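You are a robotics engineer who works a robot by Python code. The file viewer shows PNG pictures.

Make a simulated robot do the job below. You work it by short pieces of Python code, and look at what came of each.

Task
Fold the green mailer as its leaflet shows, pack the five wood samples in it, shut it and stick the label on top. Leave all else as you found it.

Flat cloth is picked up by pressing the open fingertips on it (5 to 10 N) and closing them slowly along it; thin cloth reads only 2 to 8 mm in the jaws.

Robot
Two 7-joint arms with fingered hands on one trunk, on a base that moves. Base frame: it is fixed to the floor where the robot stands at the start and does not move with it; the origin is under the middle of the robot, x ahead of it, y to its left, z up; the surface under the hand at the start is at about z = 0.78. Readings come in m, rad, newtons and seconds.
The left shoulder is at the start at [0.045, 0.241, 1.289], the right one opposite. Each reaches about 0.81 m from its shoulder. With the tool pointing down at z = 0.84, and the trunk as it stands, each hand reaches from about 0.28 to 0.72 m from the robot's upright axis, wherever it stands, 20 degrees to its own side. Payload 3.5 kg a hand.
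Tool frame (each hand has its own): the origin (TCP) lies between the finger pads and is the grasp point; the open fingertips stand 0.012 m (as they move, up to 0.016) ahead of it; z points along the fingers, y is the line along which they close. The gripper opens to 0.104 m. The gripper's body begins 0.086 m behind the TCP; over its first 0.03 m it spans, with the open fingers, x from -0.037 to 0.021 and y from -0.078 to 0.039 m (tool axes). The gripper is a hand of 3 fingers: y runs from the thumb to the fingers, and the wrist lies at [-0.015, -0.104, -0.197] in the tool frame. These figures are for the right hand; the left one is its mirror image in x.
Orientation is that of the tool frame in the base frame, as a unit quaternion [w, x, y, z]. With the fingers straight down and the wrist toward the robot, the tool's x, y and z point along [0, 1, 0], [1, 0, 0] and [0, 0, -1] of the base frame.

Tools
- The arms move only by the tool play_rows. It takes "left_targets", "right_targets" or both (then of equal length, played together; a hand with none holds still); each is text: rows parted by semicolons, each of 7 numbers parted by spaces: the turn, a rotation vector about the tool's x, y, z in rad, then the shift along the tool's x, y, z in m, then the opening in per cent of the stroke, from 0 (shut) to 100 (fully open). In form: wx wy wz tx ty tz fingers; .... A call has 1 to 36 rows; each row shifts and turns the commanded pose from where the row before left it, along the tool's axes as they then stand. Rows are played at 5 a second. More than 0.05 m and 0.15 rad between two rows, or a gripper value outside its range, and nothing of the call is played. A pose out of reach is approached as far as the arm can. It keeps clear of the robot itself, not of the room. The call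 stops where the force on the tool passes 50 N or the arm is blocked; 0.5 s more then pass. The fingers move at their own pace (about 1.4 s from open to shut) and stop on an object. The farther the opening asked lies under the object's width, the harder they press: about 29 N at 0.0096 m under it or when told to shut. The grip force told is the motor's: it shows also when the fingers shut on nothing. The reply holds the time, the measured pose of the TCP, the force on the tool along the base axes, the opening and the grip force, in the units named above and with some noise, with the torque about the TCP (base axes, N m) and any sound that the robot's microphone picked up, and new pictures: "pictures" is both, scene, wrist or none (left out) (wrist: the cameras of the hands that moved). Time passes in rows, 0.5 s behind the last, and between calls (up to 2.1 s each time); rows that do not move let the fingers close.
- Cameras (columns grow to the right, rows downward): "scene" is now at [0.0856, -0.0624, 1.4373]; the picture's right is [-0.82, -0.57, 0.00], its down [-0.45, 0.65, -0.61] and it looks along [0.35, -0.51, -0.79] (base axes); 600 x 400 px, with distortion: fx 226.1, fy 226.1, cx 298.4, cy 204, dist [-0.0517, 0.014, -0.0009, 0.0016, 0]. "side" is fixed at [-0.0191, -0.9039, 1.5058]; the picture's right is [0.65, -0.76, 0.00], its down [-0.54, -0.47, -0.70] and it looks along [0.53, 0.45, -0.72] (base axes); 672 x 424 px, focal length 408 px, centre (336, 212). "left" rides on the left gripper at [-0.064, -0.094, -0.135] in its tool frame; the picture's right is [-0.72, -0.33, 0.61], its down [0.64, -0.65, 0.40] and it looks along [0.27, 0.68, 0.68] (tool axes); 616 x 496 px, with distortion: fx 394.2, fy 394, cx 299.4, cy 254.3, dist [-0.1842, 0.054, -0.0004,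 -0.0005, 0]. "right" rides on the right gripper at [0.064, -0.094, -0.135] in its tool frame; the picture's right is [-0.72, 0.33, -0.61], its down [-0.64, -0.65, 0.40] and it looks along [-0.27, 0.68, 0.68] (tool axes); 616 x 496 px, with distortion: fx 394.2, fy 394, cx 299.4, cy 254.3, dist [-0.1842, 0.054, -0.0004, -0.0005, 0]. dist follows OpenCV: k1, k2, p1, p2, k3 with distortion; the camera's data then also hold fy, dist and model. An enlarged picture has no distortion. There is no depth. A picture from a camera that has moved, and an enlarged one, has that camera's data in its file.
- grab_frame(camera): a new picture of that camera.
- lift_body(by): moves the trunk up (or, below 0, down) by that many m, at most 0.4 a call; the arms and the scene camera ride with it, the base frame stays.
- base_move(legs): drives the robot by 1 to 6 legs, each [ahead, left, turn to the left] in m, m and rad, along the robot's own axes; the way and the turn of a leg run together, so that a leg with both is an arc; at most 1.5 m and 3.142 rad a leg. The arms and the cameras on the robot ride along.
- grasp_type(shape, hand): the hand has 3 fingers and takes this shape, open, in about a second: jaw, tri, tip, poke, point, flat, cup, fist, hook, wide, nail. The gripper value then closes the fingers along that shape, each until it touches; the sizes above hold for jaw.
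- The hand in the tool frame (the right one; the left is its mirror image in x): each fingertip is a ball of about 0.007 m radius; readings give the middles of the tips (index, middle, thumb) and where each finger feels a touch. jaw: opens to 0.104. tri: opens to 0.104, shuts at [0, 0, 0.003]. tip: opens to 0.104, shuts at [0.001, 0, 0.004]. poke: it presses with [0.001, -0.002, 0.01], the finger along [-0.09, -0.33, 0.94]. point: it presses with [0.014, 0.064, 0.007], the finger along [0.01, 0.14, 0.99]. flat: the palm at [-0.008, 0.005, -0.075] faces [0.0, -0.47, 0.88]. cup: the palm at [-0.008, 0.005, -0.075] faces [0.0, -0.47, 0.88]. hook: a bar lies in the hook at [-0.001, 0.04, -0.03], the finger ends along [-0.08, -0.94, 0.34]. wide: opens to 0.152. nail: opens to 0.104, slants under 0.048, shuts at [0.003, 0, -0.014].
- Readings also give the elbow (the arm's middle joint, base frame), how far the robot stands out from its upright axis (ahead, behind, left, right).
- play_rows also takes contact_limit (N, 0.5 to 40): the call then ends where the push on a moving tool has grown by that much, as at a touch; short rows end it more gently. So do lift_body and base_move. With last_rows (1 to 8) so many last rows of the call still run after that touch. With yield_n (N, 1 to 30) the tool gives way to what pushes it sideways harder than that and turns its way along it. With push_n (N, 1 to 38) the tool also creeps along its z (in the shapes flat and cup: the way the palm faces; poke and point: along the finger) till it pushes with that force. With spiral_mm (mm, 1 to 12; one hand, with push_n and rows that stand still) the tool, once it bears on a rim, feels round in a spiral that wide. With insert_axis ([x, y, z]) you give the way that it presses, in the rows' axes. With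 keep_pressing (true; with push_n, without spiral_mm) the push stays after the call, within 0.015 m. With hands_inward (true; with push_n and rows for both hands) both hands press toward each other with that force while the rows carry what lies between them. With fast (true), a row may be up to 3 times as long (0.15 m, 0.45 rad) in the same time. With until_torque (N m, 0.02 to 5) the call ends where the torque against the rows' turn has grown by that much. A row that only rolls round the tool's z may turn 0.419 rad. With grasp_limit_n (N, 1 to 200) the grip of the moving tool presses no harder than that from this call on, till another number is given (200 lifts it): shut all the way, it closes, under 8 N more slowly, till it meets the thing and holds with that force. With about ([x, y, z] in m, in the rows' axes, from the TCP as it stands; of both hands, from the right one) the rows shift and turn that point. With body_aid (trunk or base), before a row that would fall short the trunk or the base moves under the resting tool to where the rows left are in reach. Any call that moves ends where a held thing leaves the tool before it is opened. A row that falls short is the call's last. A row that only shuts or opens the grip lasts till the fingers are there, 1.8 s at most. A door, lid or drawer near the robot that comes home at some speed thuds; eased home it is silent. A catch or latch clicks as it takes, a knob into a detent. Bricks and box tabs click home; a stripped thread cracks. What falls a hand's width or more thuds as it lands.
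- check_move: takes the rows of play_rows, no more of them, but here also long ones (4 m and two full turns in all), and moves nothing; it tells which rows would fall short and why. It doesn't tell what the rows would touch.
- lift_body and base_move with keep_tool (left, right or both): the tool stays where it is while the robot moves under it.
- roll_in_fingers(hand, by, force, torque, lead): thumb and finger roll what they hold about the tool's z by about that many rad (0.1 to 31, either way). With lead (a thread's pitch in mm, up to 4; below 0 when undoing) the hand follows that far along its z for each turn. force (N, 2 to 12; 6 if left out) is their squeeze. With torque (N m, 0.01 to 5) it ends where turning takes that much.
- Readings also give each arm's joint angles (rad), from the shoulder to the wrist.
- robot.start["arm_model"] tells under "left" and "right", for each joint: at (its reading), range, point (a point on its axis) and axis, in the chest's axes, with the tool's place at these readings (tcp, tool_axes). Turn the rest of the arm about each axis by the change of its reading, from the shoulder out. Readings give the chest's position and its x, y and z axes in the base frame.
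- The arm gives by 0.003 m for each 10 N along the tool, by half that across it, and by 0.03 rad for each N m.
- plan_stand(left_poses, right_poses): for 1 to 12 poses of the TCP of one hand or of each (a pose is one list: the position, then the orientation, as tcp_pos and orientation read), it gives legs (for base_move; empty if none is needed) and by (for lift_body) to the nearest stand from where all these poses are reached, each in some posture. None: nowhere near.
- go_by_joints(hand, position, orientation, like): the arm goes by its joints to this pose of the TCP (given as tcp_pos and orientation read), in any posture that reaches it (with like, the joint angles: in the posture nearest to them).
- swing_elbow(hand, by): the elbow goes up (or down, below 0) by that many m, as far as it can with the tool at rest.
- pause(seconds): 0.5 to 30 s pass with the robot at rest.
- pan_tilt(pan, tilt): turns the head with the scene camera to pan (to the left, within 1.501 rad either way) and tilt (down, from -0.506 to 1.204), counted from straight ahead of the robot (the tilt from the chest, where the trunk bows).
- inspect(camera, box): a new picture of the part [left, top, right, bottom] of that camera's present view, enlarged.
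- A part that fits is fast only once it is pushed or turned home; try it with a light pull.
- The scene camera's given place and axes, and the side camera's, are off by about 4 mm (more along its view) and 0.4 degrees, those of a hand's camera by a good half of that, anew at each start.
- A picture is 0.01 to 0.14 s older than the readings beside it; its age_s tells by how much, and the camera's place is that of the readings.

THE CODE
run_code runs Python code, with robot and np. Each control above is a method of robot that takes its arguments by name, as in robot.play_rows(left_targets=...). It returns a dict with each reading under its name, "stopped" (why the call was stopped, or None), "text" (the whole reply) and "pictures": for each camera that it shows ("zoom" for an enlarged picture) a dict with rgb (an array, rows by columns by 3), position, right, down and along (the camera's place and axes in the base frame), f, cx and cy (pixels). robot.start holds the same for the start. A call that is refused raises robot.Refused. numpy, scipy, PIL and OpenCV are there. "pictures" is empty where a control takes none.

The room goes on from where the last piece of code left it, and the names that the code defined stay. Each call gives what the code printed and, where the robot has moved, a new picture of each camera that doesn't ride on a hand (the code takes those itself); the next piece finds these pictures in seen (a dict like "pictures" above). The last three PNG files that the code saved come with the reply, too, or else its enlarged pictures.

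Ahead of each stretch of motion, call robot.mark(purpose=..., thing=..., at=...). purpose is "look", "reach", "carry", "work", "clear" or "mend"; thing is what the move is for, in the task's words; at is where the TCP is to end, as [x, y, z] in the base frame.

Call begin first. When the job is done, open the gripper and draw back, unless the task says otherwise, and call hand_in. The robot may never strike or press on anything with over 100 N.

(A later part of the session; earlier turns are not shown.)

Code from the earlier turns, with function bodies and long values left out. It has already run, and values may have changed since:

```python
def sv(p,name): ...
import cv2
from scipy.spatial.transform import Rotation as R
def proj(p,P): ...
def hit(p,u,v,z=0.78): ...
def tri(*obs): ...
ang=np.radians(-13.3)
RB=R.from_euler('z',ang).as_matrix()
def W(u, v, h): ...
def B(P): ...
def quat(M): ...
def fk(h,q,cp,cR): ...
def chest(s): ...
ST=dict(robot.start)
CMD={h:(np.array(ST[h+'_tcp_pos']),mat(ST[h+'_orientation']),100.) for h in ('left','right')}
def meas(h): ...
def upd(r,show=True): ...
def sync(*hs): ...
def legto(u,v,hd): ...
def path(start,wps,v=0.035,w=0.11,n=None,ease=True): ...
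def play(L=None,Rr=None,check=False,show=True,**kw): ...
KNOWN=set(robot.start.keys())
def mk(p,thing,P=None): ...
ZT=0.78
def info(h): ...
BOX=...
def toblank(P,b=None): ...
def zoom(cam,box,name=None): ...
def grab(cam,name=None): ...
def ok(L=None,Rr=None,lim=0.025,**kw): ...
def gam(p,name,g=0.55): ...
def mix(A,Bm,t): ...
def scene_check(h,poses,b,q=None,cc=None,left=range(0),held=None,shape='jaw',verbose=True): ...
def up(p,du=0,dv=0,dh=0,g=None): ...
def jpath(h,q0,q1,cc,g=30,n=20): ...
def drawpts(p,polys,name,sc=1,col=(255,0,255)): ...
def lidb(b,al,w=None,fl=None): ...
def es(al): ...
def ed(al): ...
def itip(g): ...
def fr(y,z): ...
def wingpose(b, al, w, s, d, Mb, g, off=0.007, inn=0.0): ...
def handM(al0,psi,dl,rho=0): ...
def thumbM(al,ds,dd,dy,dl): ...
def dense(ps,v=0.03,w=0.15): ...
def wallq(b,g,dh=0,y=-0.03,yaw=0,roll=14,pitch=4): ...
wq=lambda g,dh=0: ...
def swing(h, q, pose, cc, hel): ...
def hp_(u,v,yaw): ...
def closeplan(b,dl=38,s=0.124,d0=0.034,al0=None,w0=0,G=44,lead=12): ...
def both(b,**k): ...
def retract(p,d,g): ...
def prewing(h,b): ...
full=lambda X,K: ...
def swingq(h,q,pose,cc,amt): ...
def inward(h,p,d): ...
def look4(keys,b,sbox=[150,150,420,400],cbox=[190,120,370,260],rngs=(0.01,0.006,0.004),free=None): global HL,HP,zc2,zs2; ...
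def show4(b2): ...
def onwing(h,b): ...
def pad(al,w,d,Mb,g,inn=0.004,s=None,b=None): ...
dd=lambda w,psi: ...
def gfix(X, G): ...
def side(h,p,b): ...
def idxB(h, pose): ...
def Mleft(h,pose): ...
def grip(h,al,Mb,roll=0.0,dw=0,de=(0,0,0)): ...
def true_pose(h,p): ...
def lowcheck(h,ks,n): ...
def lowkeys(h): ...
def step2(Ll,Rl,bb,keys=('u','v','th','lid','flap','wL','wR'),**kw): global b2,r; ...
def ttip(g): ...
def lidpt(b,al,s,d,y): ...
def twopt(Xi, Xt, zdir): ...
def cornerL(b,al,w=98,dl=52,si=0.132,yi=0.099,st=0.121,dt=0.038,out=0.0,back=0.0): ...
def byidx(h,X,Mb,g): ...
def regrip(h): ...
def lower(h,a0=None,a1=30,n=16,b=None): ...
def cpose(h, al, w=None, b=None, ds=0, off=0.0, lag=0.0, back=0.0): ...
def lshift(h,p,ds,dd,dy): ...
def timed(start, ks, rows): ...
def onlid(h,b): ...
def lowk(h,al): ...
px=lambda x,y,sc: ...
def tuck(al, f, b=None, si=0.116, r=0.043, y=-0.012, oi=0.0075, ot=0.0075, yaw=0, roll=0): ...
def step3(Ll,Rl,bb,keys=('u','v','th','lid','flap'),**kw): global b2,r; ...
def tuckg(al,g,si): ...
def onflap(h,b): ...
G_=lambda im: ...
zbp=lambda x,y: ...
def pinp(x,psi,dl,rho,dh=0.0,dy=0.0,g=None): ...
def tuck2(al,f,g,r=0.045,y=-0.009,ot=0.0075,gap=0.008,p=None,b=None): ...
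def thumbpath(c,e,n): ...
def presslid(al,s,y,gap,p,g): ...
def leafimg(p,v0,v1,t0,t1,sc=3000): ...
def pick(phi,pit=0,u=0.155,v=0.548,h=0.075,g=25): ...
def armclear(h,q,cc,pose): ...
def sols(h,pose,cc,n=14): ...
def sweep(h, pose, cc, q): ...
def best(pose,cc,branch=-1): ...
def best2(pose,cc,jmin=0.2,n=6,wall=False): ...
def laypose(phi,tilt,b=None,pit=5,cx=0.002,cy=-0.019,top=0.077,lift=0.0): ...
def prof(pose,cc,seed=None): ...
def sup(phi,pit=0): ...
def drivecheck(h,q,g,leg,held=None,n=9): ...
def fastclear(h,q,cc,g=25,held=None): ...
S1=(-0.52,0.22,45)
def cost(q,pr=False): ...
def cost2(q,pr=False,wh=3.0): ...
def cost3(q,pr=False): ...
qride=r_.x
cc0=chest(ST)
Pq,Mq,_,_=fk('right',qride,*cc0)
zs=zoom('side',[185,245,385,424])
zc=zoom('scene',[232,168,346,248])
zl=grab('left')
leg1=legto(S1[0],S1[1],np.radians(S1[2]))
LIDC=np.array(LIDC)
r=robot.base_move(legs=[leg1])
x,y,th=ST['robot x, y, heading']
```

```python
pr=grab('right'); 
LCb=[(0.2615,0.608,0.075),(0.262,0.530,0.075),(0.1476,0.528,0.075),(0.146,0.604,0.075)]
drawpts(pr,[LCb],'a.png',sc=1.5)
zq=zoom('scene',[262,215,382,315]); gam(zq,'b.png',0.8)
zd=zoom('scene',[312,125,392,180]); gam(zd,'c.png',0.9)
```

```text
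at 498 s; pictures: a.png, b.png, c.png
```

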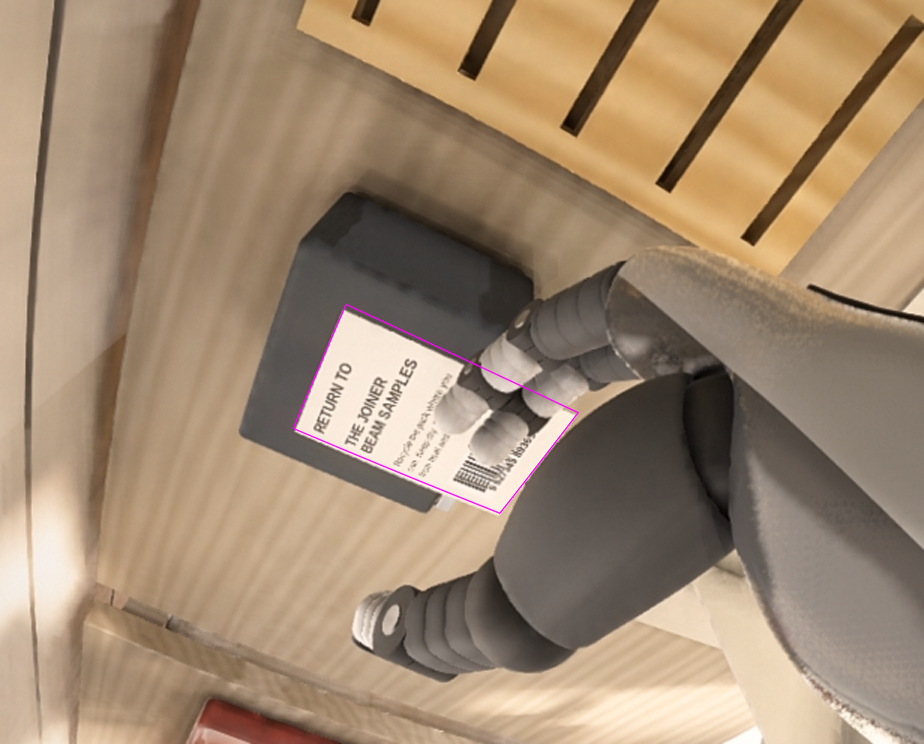

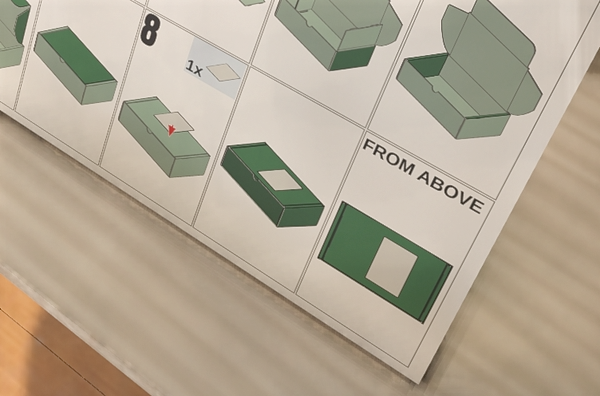

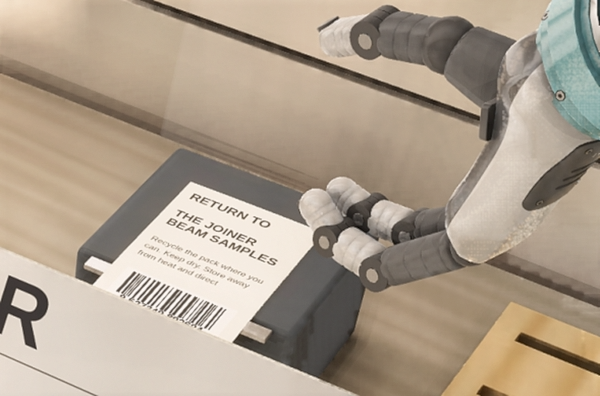

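```python
zsd=zoom('side',[245,80,335,150])
zr=zoom('right',[180,180,410,365]); sv(zr,'a.png'); print(zr['rgb'].shape)
zd2=zoom('scene',[320,143,365,173]); sv(zd2,'b.png')
```

```text
(500, 616, 3)
at 498 s; pictures: a.png, b.png
```

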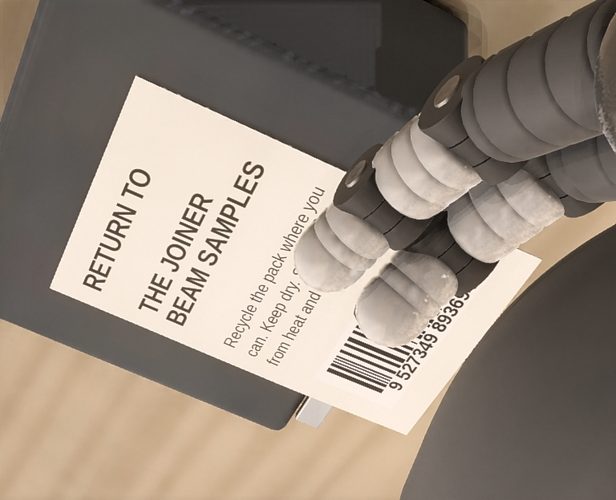

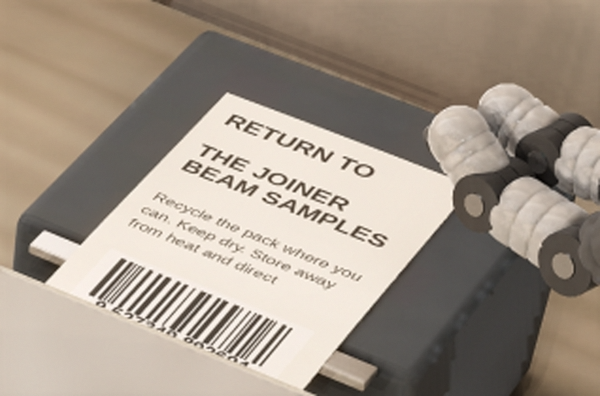

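```python
obs={'FL':[(zr,50,287),(zsd,362,111),(zd2,227,92)],'FR':[(zr,136,75),(zsd,434,177)],'NR':[(zr,541,259),(zsd,233,260)],'NL':[(zr,407,435),(zsd,151,188)],
 'barL_front':[(zr,316,427),(zsd,181,163),(zd2,29,247)],'barR_front':[(zsd,291,255),(zd2,364,384)],'barR_back':[(zsd,304,248),(zd2,377,368)]}
for k,o in obs.items():
    X,res=tri(*o); print(k,B(X).round(4),np.round(res,1))
for hh in(0.07,0.073,0.076,0.079):
    C=np.array([B(hit(zr,*obs[k][0][1:],ZT+hh)) for k in('FL','FR','NR','NL')]); print(hh,C[:,:2].round(4).tolist(),np.linalg.norm(C-np.roll(C,1,0),axis=1).round(4))
```

```text
FL [0.2624 0.6061 0.0761] [11.5  9.9  8.8]
FR [0.262  0.5312 0.077 ] [3.  1.4]
NR [0.1482 0.5287 0.0757] [2.7 1.4]
NL [0.1463 0.6036 0.0771] [1.2 0.7]
barL_front [0.17   0.6173 0.0746] [2.9 1.4 5.2]
barR_front [0.173  0.5172 0.0738] [1.2 2.1]
barR_back [0.1802 0.5172 0.0745] [1.7 3.2]
0.07 [[0.2599, 0.6139], [0.2619, 0.536], [0.145, 0.5328], [0.1426, 0.6107]] [0.1173 0.0779 0.1169 0.0779]
0.073 [[0.2597, 0.611], [0.2617, 0.5342], [0.1464, 0.531], [0.1441, 0.6079]] [0.1157 0.0769 0.1153 0.0769]
0.076 [[0.2596, 0.6082], [0.2616, 0.5324], [0.1478, 0.5293], [0.1455, 0.6051]] [0.1142 0.0758 0.1138 0.0759]
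0.079 [[0.2595, 0.6053], [0.2614, 0.5306], [0.1493, 0.5275], [0.147, 0.6023]] [0.1126 0.0748 0.1122 0.0748]
at 498 s; pictures: none, as the robot has not moved
```

```python
PHI=74; PIT=2
G=pick(PHI,PIT,u=0.1572,v=0.552,h=0.077,g=28)
pre=(G[0]-0.05*G[1][:,2],G[1],28)
p0=CMD['right']; print(B(p0[0]).round(3),B(pre[0]).round(4))
K1=(W(0.158,0.497,0.14),mix(p0[1],G[1],0.6),35)
Rs_=path(p0,[K1,pre],v=0.03)
print([B(p[0]).round(3).tolist() for p in Rs_])
q,o=scene_check('right',Rs_,BOX); ok(Rr=Rs_)
q2,o=scene_check('right',path(pre,[G],v=0.015),BOX,q)
prof(G,chest(ST))
```

```text
[0.211 0.516 0.173] [0.1434 0.504  0.0787]
[[0.203, 0.513, 0.171], [0.183, 0.505, 0.163], [0.164, 0.499, 0.149], [0.155, 0.497, 0.132], [0.148, 0.498, 0.109], [0.144, 0.502, 0.087], [0.143, 0.504, 0.079]]
  {'leaf': (0.058, 'fore', 4), 'box': (0.13, 'K', 'fore', 6), 'wall': (0.141, 'cam', 0), 'rack': (0.013, 'index', 6), 'table': (0.032, 'index', 6), 'jl': (0.9, 5, 5), 'err': (-0.0001, 1), 'step': (-0.18, 1)} q [ 1.    0.77 -1.2   1.32 -1.96  0.42 -0.07] elb [-0.03  0.08  0.27]
right sim err 0.000 leaf (0.051, 'fore', 5) wall (0.139, 'cam', 0) table (0.11, 'wrist', 6) jlim (0.9, 5, 5) elbow [-0.03  0.08  0.27] q [ 1.    0.77 -1.2   1.32 -1.96  0.42 -0.07]
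7 rows: every row is in reach 
  {'leaf': (0.04, 'fore', 5), 'box': (0.13, 'K', 'fore', 0), 'wall': (0.201, 'cam', 5), 'rack': (0.001, 'indextip', 5), 'table': (0.031, 'index', 2), 'jl': (0.91, 5, 0), 'err': (-0.0001, 0), 'step': (-0.06, 3)} q [ 1.08  0.59 -1.21  1.06 -1.82  0.43 -0.24] elb [-0.03  0.13  0.27]
   sw 0.529 [(0.3, 0.19, -0.025, 1.05), (-0.0, 0.19, -0.001, 0.96), (-0.3, 0.2, 0.016, 0.85), (-0.6, 0.22, 0.029, 0.72), (-0.8, 0.24, 0.037, 0.59), (-1.1, 0.27, 0.039, 0.46), (-1.5, 0.29, 0.039, 0.33), (-1.7, 0.32, 0.039, 0.2), (-2.0, 0.34, 0.037, 0.11), (-2.1, 0.35, 0.036, 0.07), (-2.1, 0.35, 0.036, 0.06), (-2.1, 0.35, 0.036, 0.05), (-2.2, 0.36, 0.035, 0.05), (-2.2, 0.36, 0.035, 0.05), (-2.2, 0.36, 0.035, 0.05), (-2.3, 0.36, 0.034, 0.07)]
at 498 s; pictures: scene, side
```

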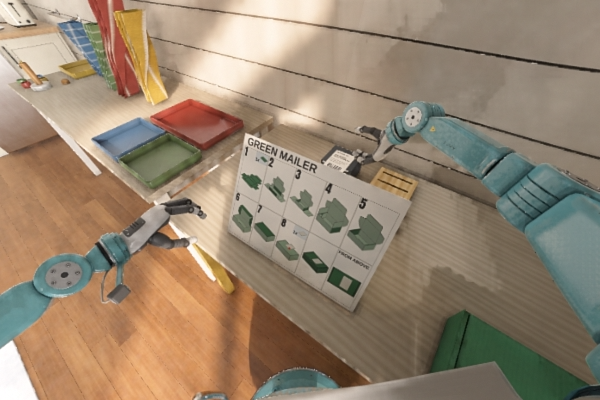

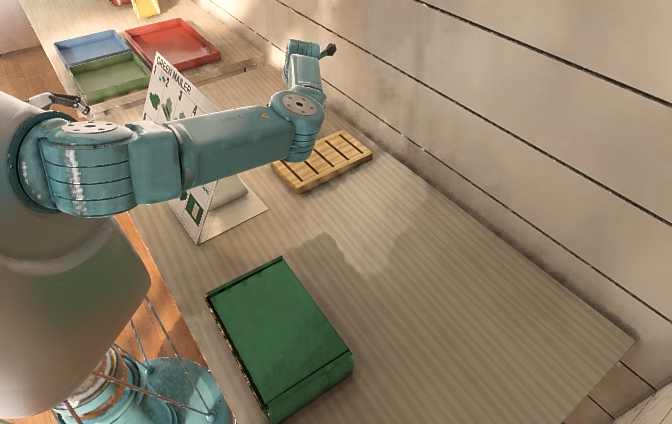

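```python
mk('reach','label',pre[0]); r=play(Rr=Rs_); print(np.round(ST['right_joint angles'],2)); info('right')
pr=grab('right'); LC=[(0.2600,0.6075,0.0762),(0.2618,0.532,0.0762),(0.148,0.529,0.0762),(0.1457,0.6048,0.0762)]
drawpts(pr,[LC],'a.png',sc=1.5)
zr2=zoom('right',[130,170,400,390]); sv(zr2,'b.png')
```

```text
t 500.2 stopped: None
left B [-0.293   0.673   0.1609] F [-0.6  0.3  0. ] w 0.0426 gf 0.0 elb [-0.77  0.66  0.26]
right B [0.1423 0.505  0.0778] F [ 0.5 -0.4  0.3] w 0.0305 gf 0.0 elb [-0.03  0.08  0.27]
>> ["right joints allow a turn about the tool's z of: [0.0, -0.524]"]
[ 0.99  0.77 -1.18  1.32 -1.98  0.43 -0.06]
tips [[0.1498, 0.5061, 0.0567], [0.1326, 0.5115, 0.0556], [0.1431, 0.5091, 0.1001]] tool [[0.0068, 0.021, 0.004], [-0.0112, 0.022, 0.0044], [-0.0004, -0.0224, 0.0033]] T [ 0.03 -0.04  0.02]
at 500 s; pictures: scene, side, a.png, b.png
```

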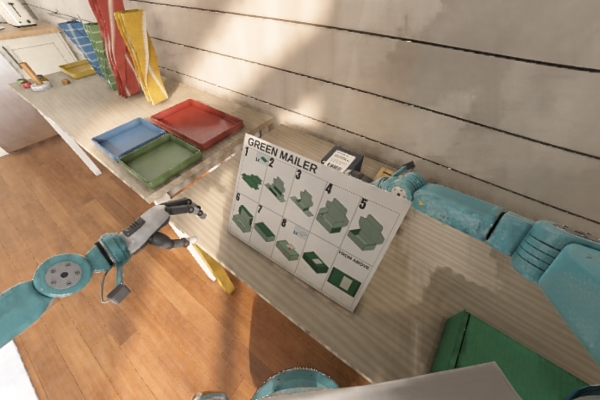

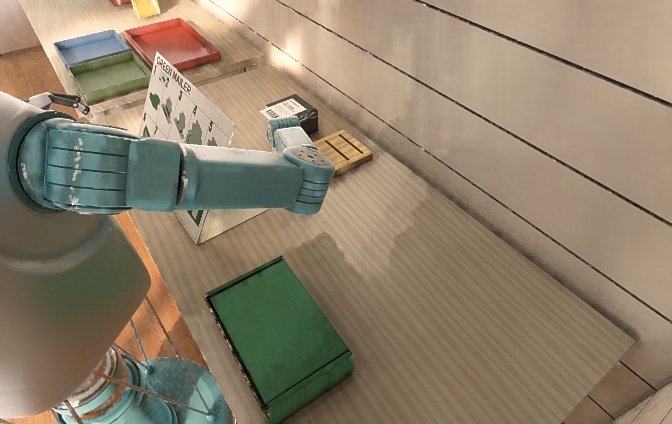

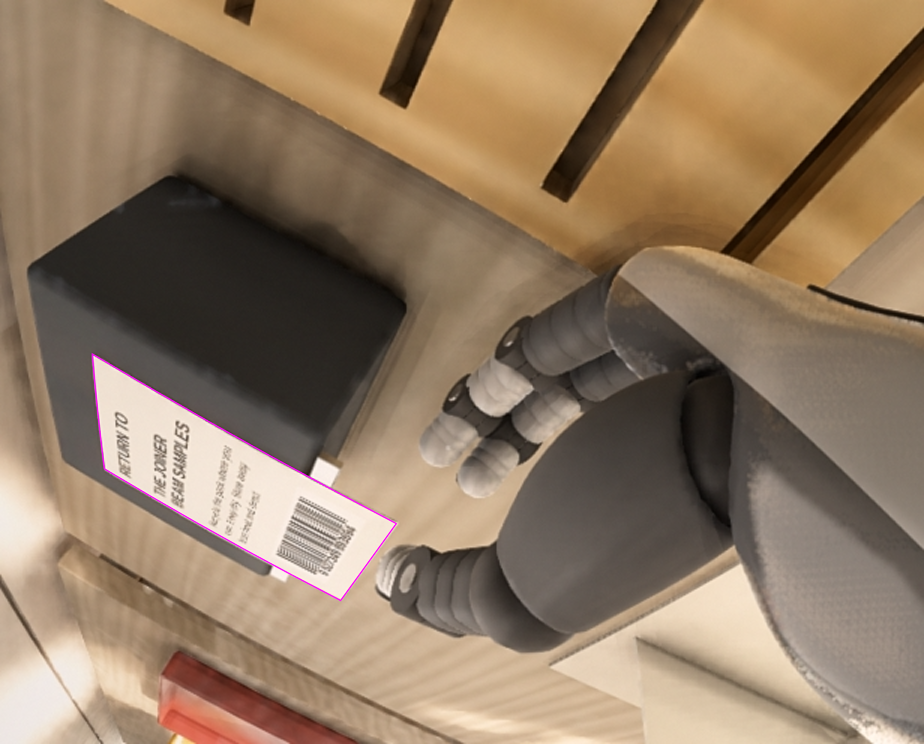

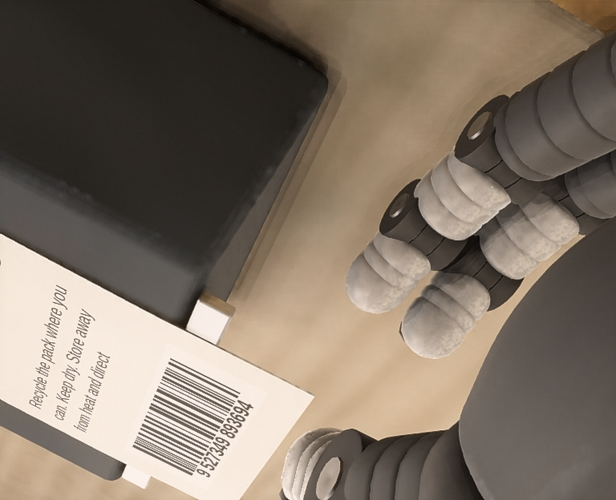

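```python
G=pick(PHI,PIT,u=0.1575,v=0.552,h=0.0772,g=18)
Rs_=path(CMD['right'],[G],v=0.018); Rs_=Rs_+[(G[0],G[1],0)]
if ok(Rr=Rs_):
    mk('reach','label',G[0]); r=play(Rr=Rs_,grasp_limit_n=10); info('right'); print(r.get('right_touch'),np.round(ST['right_joint angles'],2))
pr=grab('right'); drawpts(pr,[LC],'a.png',sc=1.5)
zr3=zoom('right',[190,230,400,400]); sv(zr3,'b.png')
```

```text
right sim err 0.000 leaf (0.032, 'fore', 4) wall (0.197, 'cam', 4) table (0.108, 'wrist', 4) jlim (0.91, 5, 0) elbow [-0.04  0.13  0.27] q [ 1.07  0.59 -1.2   1.06 -1.83  0.44 -0.25]
6 rows: every row is in reach 
t 502.8 stopped: None
left B [-0.2927  0.6731  0.1607] F [-0.5  0.1  0.6] w 0.0426 gf 0.0 elb [-0.77  0.66  0.26]
right B [0.1558 0.5529 0.0771] F [2.  0.7 0.1] w 0.0001 gf 10.0 elb [-0.04  0.13  0.27]
>> ['right_touch: [[0.005, -0.0021, 0.0028], [-0.0092, -0.0007, 0.0041], [-0.0008, -0.002, 0.0028]]', "right joints allow a turn about the tool's z of: [0.698, -0.524]"]
tips [[0.1628, 0.5545, 0.0736], [0.1459, 0.5599, 0.0728], [0.1562, 0.556, 0.085]] tool [[0.0063, 0.0034, 0.0037], [-0.0115, 0.0041, 0.0041], [-0.0005, -0.008, 0.0028]] T [-0.02  0.04  0.02]
[[0.005, -0.0021, 0.0028], [-0.0092, -0.0007, 0.0041], [-0.0008, -0.002, 0.0028]] [ 1.06  0.59 -1.19  1.08 -1.86  0.44 -0.22]
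at 503 s; pictures: scene, side, a.png, b.png
```

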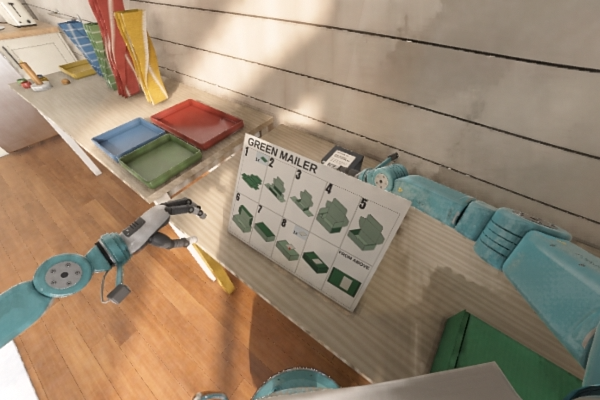

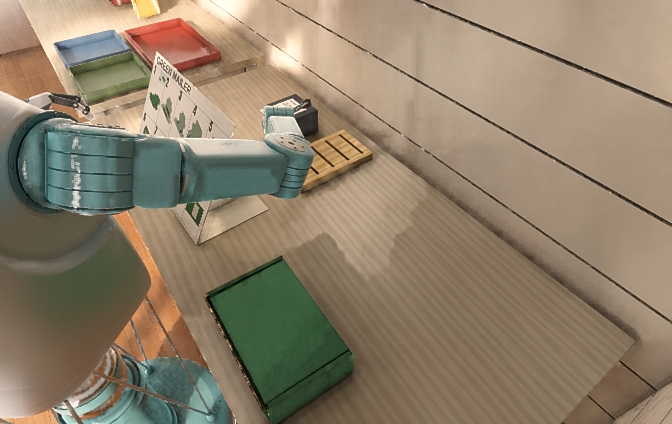

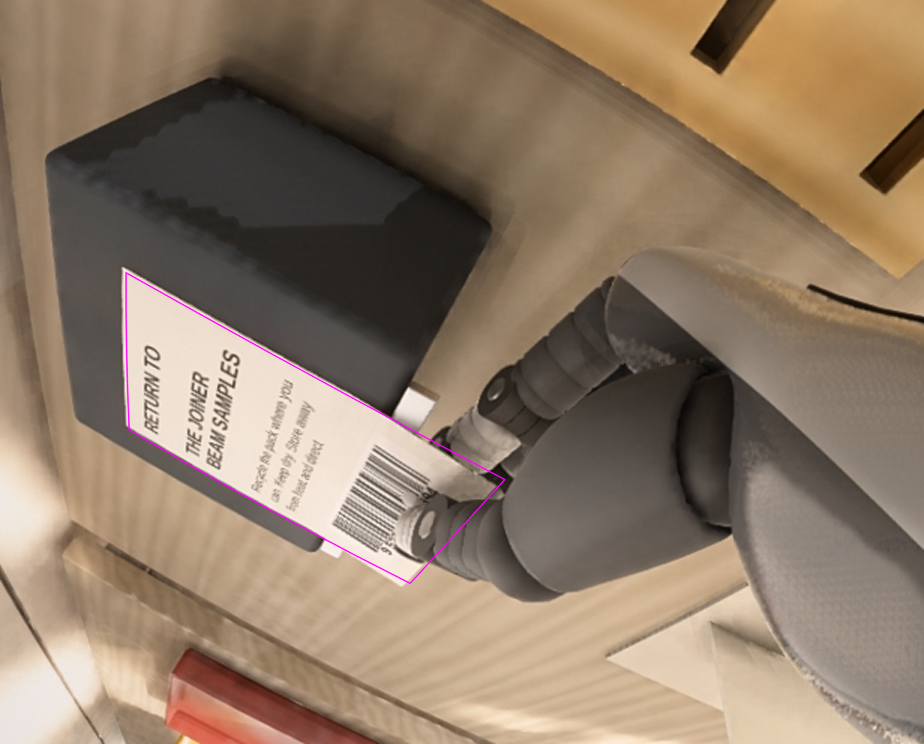

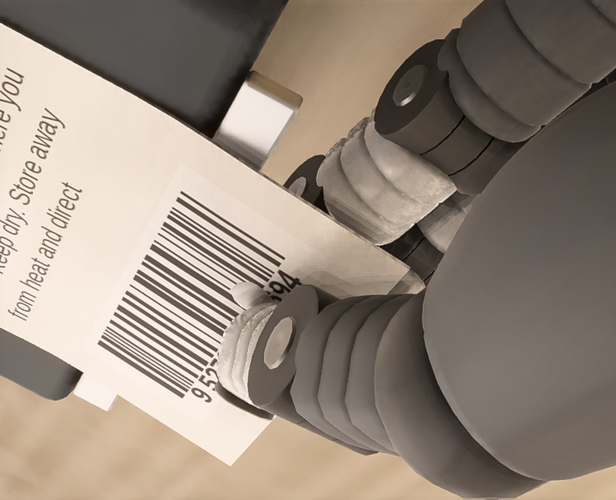

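```python
G=CMD['right']
def tiltv(p,a): return (p[0],RB@R.from_euler('y',a,degrees=True).as_matrix()@RB.T@p[1],p[2])
K=[tiltv(up(G,0.002,0,0.015),14),tiltv(up(G,0.007,0,0.04),25),tiltv(up(G,0.012,-0.002,0.075),28)]
Rs_=timed(G,K,[3,7,12])
q,o=scene_check('right',Rs_,BOX)
if ok(Rr=Rs_):
    mk('work','label',Rs_[-1][0]); r=play(Rr=Rs_,contact_limit=6); info('right'); print(r.get('right_touch'),np.round(ST['right_joint angles'],2))
pr=grab('right'); drawpts(pr,[LC],'a.png',sc=1.5)
zd3=zoom('scene',[312,115,402,180]); sv(zd3,'b.png')
```

```text
{'leaf': (0.041, 'fore', 0), 'box': (0.134, 'K', 'fore', 0), 'wall': (0.142, 'cam', 11), 'rack': (0.0, 'indextip', 0), 'table': (0.04, 'index', 0), 'jl': (0.8, 4, 6), 'err': (-0.0001, 7), 'step': (-0.1, 1)} q [ 1.24  0.56 -1.04  0.85 -1.34  0.95 -0.37] elb [-0.02  0.16  0.31]
right sim err 0.000 leaf (0.034, 'fore', 0) wall (0.142, 'cam', 11) table (0.115, 'wrist', 0) jlim (0.8, 4, 6) elbow [-0.02  0.16  0.31] q [ 1.24  0.56 -1.04  0.85 -1.34  0.95 -0.37]
12 rows: every row is in reach 
t 506.4 stopped: None
left B [-0.2929  0.6731  0.1608] F [-0.  -0.4  0. ] w 0.0426 gf 0.1 elb [-0.77  0.66  0.26]
right B [0.1674 0.55   0.1534] F [ 0.4  0.3 -0.2] w 0.0001 gf 7.0 elb [-0.02  0.15  0.31]
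>> ['right_touch: [[0.0068, -0.0004, 0.0041], [-0.0092, -0.0012, 0.0042], [0.0, -0.0009, 0.0028]]', "right joints allow a turn about the tool's z of: [0.349, -1.222]"]
tips [[0.1721, 0.5523, 0.1471], [0.1572, 0.5563, 0.1556], [0.1715, 0.5522, 0.1593]] tool [[0.0062, 0.0032, 0.0043], [-0.0114, 0.0027, 0.0034], [0.0002, -0.0072, 0.0022]] T [ 0.01  0.02 -0.02]
[[0.0068, -0.0004, 0.0041], [-0.0092, -0.0012, 0.0042], [0.0, -0.0009, 0.0028]] [ 1.24  0.56 -1.03  0.86 -1.35  0.95 -0.36]
at 506 s; pictures: scene, side, a.png, b.png
```

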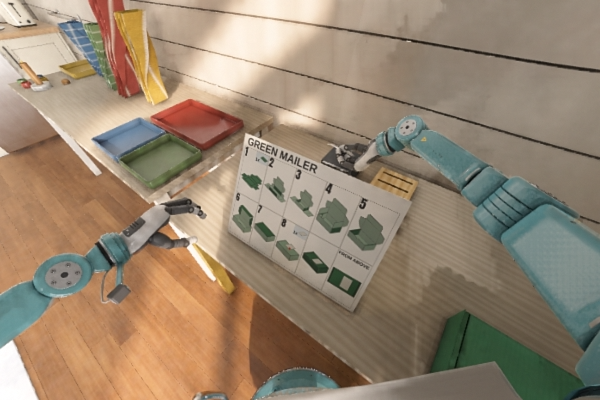

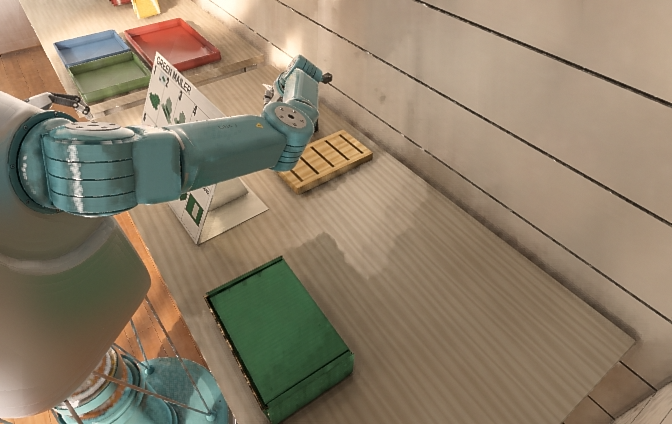

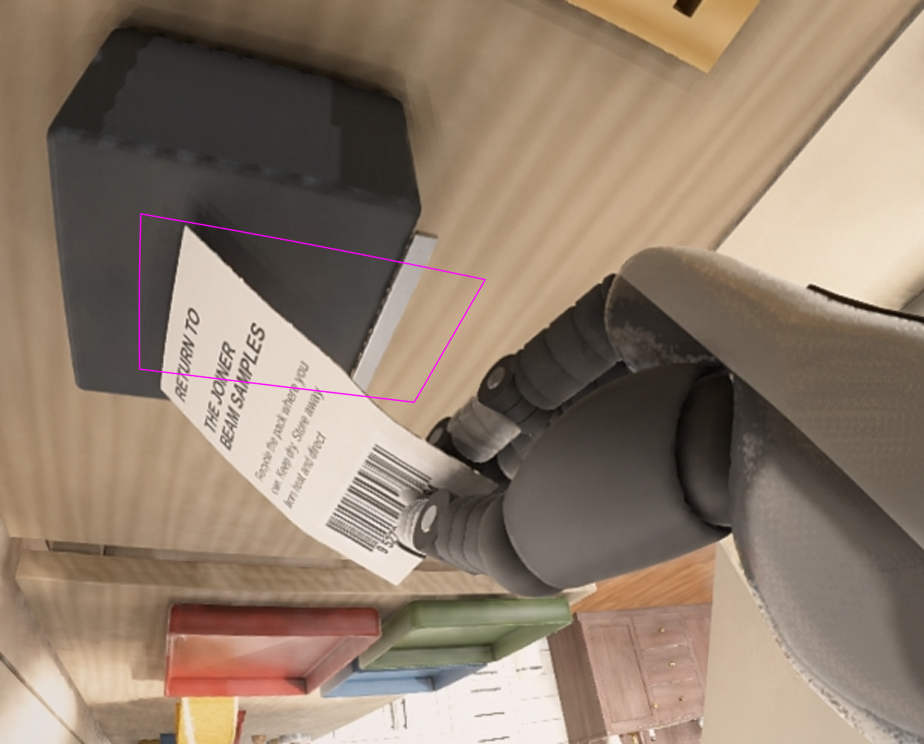

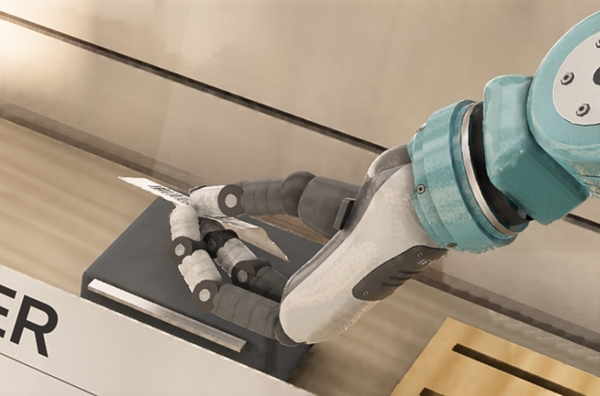

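```python
zr4=zoom('right',[70,135,380,405]); sv(zr4,'a.png'); print(zr4['rgb'].shape)
zd4=zoom('scene',[322,135,367,165]); sv(zd4,'b.png')
zs4=zoom('side',[245,60,335,140]); sv(zs4,'c.png')
```

```text
(500, 616, 3)
at 506 s; pictures: a.png, b.png, c.png
```

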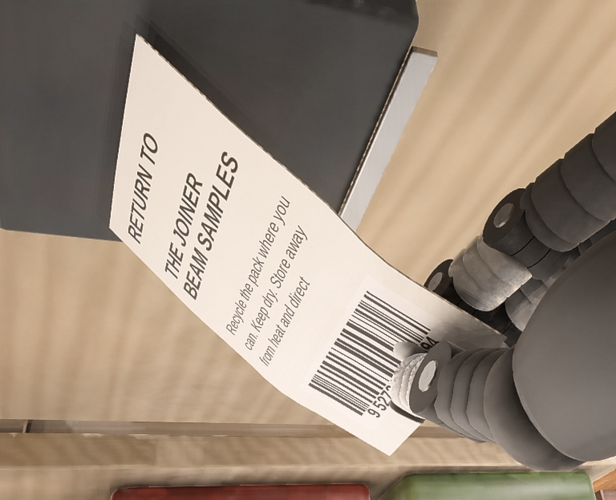

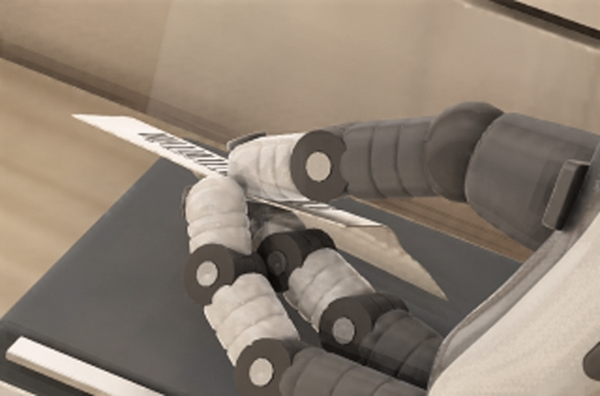

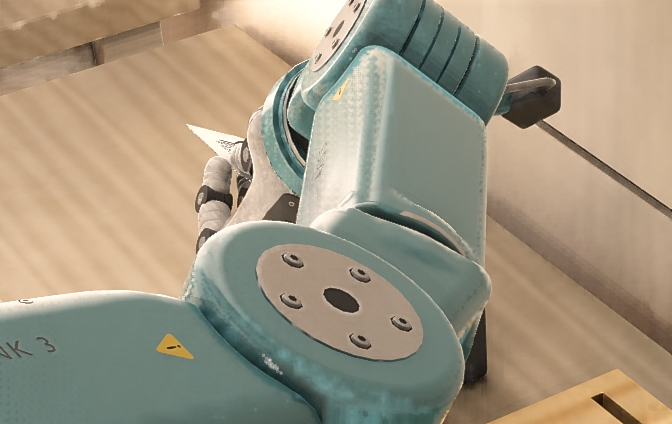

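```python
from scipy.optimize import least_squares
LL,LW=0.114,0.076
def labpts(x):
    # x: near-edge middle (B), rotvec of first strip (x along the label, y left), two bends (down +)
    o=np.array(x[:3]); Rm=R.from_rotvec(x[3:6]).as_matrix(); P=[o]; a=0
    for k in(0,x[6],x[7]):
        a+=k; P.append(P[-1]+Rm@np.array([np.cos(a),0,-np.sin(a)])*LL/3)
    P=np.array(P); w=Rm[:,1]*LW/2; return P+w,P-w   # left, right
def fitlab(obs,x0,prior=0.5):
    def res(x):
        Lf,Rt=labpts(x); r=[]
        for p,side,i,u,v,wt in obs:
            X=(Lf if side=='L' else Rt)[i]; r+=list(wt*(proj(p,W(*X))-[u,v]))
        return np.r_[r,prior*(x[6]-x0[6]),prior*(x[7]-x0[7])]
    s=least_squares(res,x0); return s.x,s.fun
ob=[(zr4,'L',0,389,456,1),(zr4,'L',1,276,388,0.5),(zr4,'L',3,110,226,1),(zr4,'R',3,137,34,1),(zr4,'R',1,370,254,0.5),(zd4,'L',0,72,115,0.15),(zd4,'R',3,446,297,0.15),(zs4,'L',0,186,124,0.3)]
xl,f=fitlab(ob,np.array([0.158,0.566,0.158,0,0.5,0.03,0.3,0.1])); print(xl.round(4),f.round(1))
Lf,Rt=labpts(xl); print(Lf.round(4)); print(Rt.round(4)); print(np.degrees(R.from_rotvec(xl[3:6]).as_euler('ZYX')),np.degrees(xl[6:]))
drawpts(zr4,[[tuple(a) for a in Lf]+[tuple(a) for a in Rt[::-1]]],'a.png')
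P,M=meas('right'); LT=np.array([M.T@(W(*a)-P) for a in np.vstack([Lf,Rt])]); print(LT.round(4))
```

```text
[ 0.1623  0.5639  0.1603  0.0123  0.509  -0.035   0.0935  0.3531] [-0.4 -0.4  1.8  2.4 -0.3 -1.2  0.3  0.8 -0.7 -1.6 -0.1 -1.4  1.6 -1.5
 -0.9 -0.2 -0.1  0.1]
[[0.1637 0.6019 0.1604]
 [0.1969 0.6007 0.1419]
 [0.2281 0.5996 0.1203]
 [0.2501 0.5989 0.0893]]
[[0.1609 0.5259 0.1601]
 [0.1941 0.5248 0.1416]
 [0.2254 0.5237 0.1201]
 [0.2473 0.523  0.089 ]]
[-1.99827624 29.16965899  0.20315188] [ 5.35612656 20.23211958]
[[-0.0206 -0.006   0.0479]
 [ 0.0162 -0.0055  0.0573]
 [ 0.0528 -0.0015  0.0668]
 [ 0.0856  0.0153  0.0761]
 [-0.0019 -0.0021 -0.0256]
 [ 0.0349 -0.0016 -0.0162]
 [ 0.0715  0.0024 -0.0067]
 [ 0.1043  0.0192  0.0025]]
at 506 s; pictures: a.png
```

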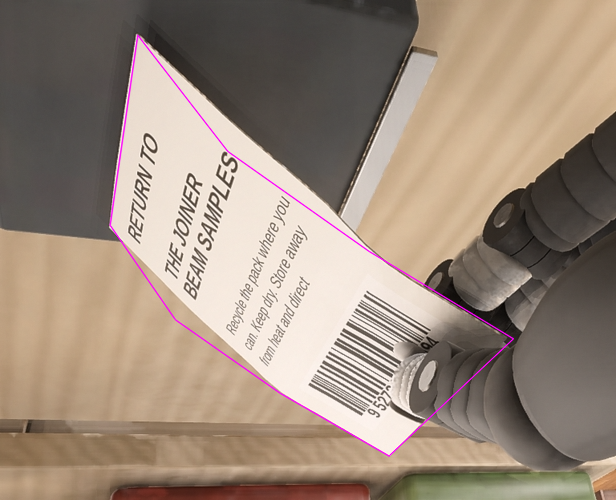

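```python
im=zr4['rgb'].astype(float); mask=((im[...,0]>205)&(im[...,2]>190)).astype(np.uint8)
cnts,_=cv2.findContours(mask,cv2.RETR_EXTERNAL,cv2.CHAIN_APPROX_NONE); c=max(cnts,key=cv2.contourArea); print(cv2.approxPolyDP(c,1.0,True).reshape(-1,2).tolist())
ob2=ob+[(zr4,'L',2,172,297,0.2),(zr4,'R',2,240,128,0.2)]
xl,f=fitlab(ob2,np.array([0.158,0.566,0.158,0,0.5,-0.03,0.3,0.05]),prior=5); print(xl.round(4),f.round(1))
Lf,Rt=labpts(xl); print(Lf.round(4)); print(Rt.round(4)); print(np.degrees(R.from_rotvec(xl[3:6]).as_euler('ZYX')),np.degrees(xl[6:]))
drawpts(zr4,[[tuple(a) for a in Lf]+[tuple(a) for a in Rt[::-1]]],'a.png')
```

```text
[[136, 35], [120, 147], [117, 160], [110, 228], [192, 311], [279, 390], [300, 404], [315, 411], [389, 455], [419, 425], [419, 423], [396, 413], [389, 406], [386, 406], [381, 398], [381, 400], [378, 401], [376, 398], [379, 395], [381, 395], [388, 402], [389, 398], [384, 393], [382, 395], [376, 395], [336, 371], [325, 366], [321, 362], [324, 359], [379, 392], [384, 389], [397, 405], [408, 412], [421, 417], [412, 413], [408, 407], [408, 390], [410, 385], [409, 382], [406, 400], [405, 401], [403, 398], [403, 382], [401, 384], [402, 387], [400, 389], [401, 390], [399, 392], [398, 398], [397, 389], [395, 387], [397, 379], [395, 382], [393, 381], [393, 378], [397, 374], [395, 375], [384, 368], [393, 374], [391, 378], [334, 345], [333, 342], [336, 340], [344, 345], [335, 339], [338, 337], [395, 370], [397, 369], [392, 365], [339, 334], [341, 331], [344, 334], [389, 359], [398, 366], [396, 363], [342, 332], [341, 330], [344, 327], [402, 361], [400, 355], [395, 350], [395, 341], [350, 315], [353, 314], [397, 340], [401, 341], [353, 312], [354, 310], [369, 319], [354, 310], [356, 307], [411, 339], [385, 322], [358, 307], [357, 304], [359, 303], [372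, 311], [358, 302], [362, 299], [418, 333], [418, 331], [420, 332], [369, 301], [363, 296], [363, 294], [365, 293], [427, 331], [387, 305], [372, 297], [365, 291], [368, 290], [392, 306], [428, 327], [425, 324], [433, 317], [431, 314], [432, 310], [438, 304], [438, 300], [441, 300], [400, 274], [374, 254], [321, 200], [225, 118], [204, 97], [156, 53], [157, 52], [155, 52]]
[ 0.162   0.5647  0.1596  0.0226  0.5065 -0.0327  0.2205  0.1158] [-0.5 -0.4  1.9  2.7 -0.7 -1.6  0.1  0.2 -1.  -2.1 -0.7 -1.3  0.7 -0.9
 -1.3 -0.2  3.   2.8  0.4  2.8 -0.4  0.3]
[[0.1634 0.6026 0.1601]
 [0.1966 0.6017 0.1417]
 [0.225  0.601  0.1164]
 [0.2503 0.6004 0.088 ]]
[[0.1606 0.5267 0.1591]
 [0.1938 0.5257 0.1406]
 [0.2222 0.525  0.1154]
 [0.2475 0.5245 0.087 ]]
[-1.68636814 29.03315288  0.88492823] [12.63510717  6.63204417]
at 506 s; pictures: a.png
```

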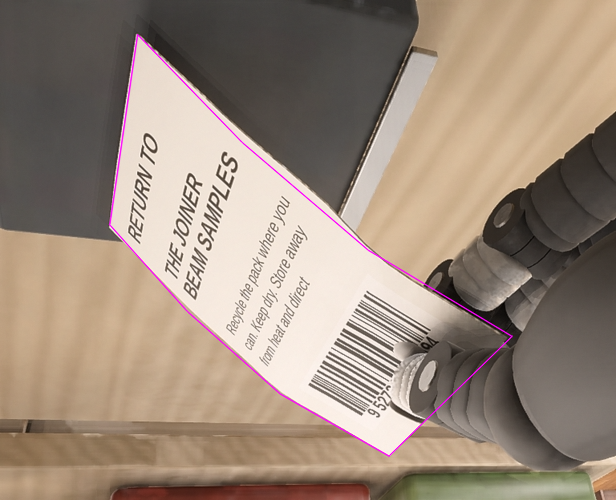

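```python
zq1=zoom('scene',[320,260,366,300]); gam(zq1,'a.png',0.7)
zq2=zoom('scene',[278,232,336,280]); gam(zq2,'b.png',0.7)
zq3=zoom('side',[178,185,212,232]); gam(zq3,'c.png',0.7)
```

```text
at 506 s; pictures: a.png, b.png, c.png
```

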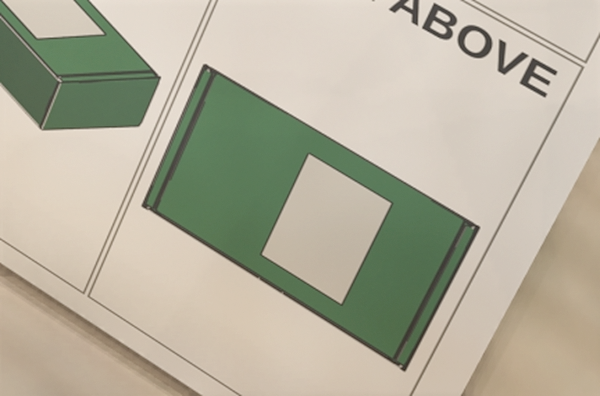

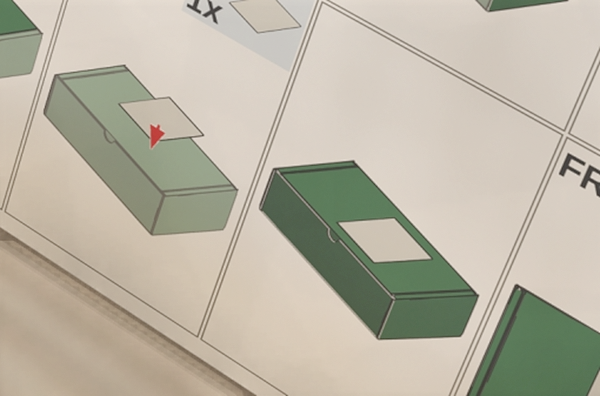

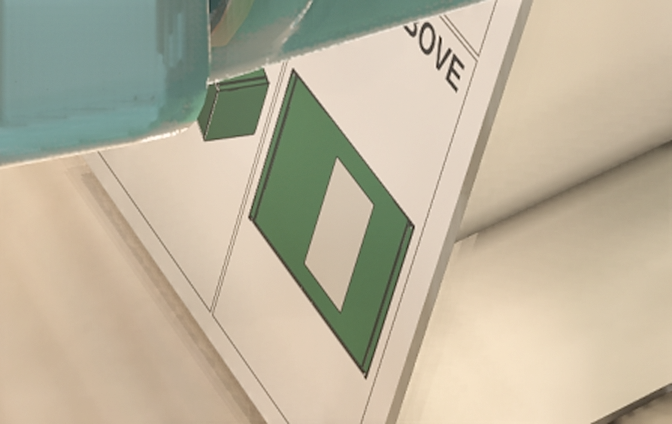

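```python
for name,bx,lb in [('scene',[(205,65),(479,227),(404,370),(142,206)],[(308,153),(392,204),(343,304),(261,253)]),('side',[(293,69),(414,226),(365,378),(249,217)],[(337,156),(374,205),(340,312),(303,264)])]:
    Hh=cv2.getPerspectiveTransform(np.float32(bx),np.float32([(0.083,0.128),(0.083,-0.128),(-0.083,-0.128),(-0.083,0.128)]))
    q=cv2.perspectiveTransform(np.float32([lb]),Hh)[0]; print(name,q.round(4).tolist(),q.mean(0).round(4))
# real outer corners of the box top
for a,b_ in [((328,25),(94,80)),((499,257),(474,56)),((287,392),(520,255)),((145,124),(80,292))]:
    X,res=tri((zs,*a),(zc,*b_)); print(toblank(X).round(4),np.round(res,1))
```

```text
scene [[0.05889999866485596, 0.019099999219179153], [0.05810000002384186, -0.05959999933838844], [-0.05770000070333481, -0.060499999672174454], [-0.0575999990105629, 0.01850000023841858]] [ 0.0005 -0.0206]
side [[0.059700001031160355, 0.017799999564886093], [0.059300001710653305, -0.060600001364946365], [-0.05860000103712082, -0.06019999831914902], [-0.0608999989926815, 0.01899999938905239]] [-0.0001 -0.021 ]
[0.0787 0.1245 0.0775] [0.2 0.4]
[ 0.0822 -0.1241  0.0765] [0.8 0.9]
[-0.0827 -0.1237  0.0769] [1.3 1.5]
[-0.0859  0.1216  0.0722] [1.4 1.7]
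at 506 s; pictures: none, as the robot has not moved
```

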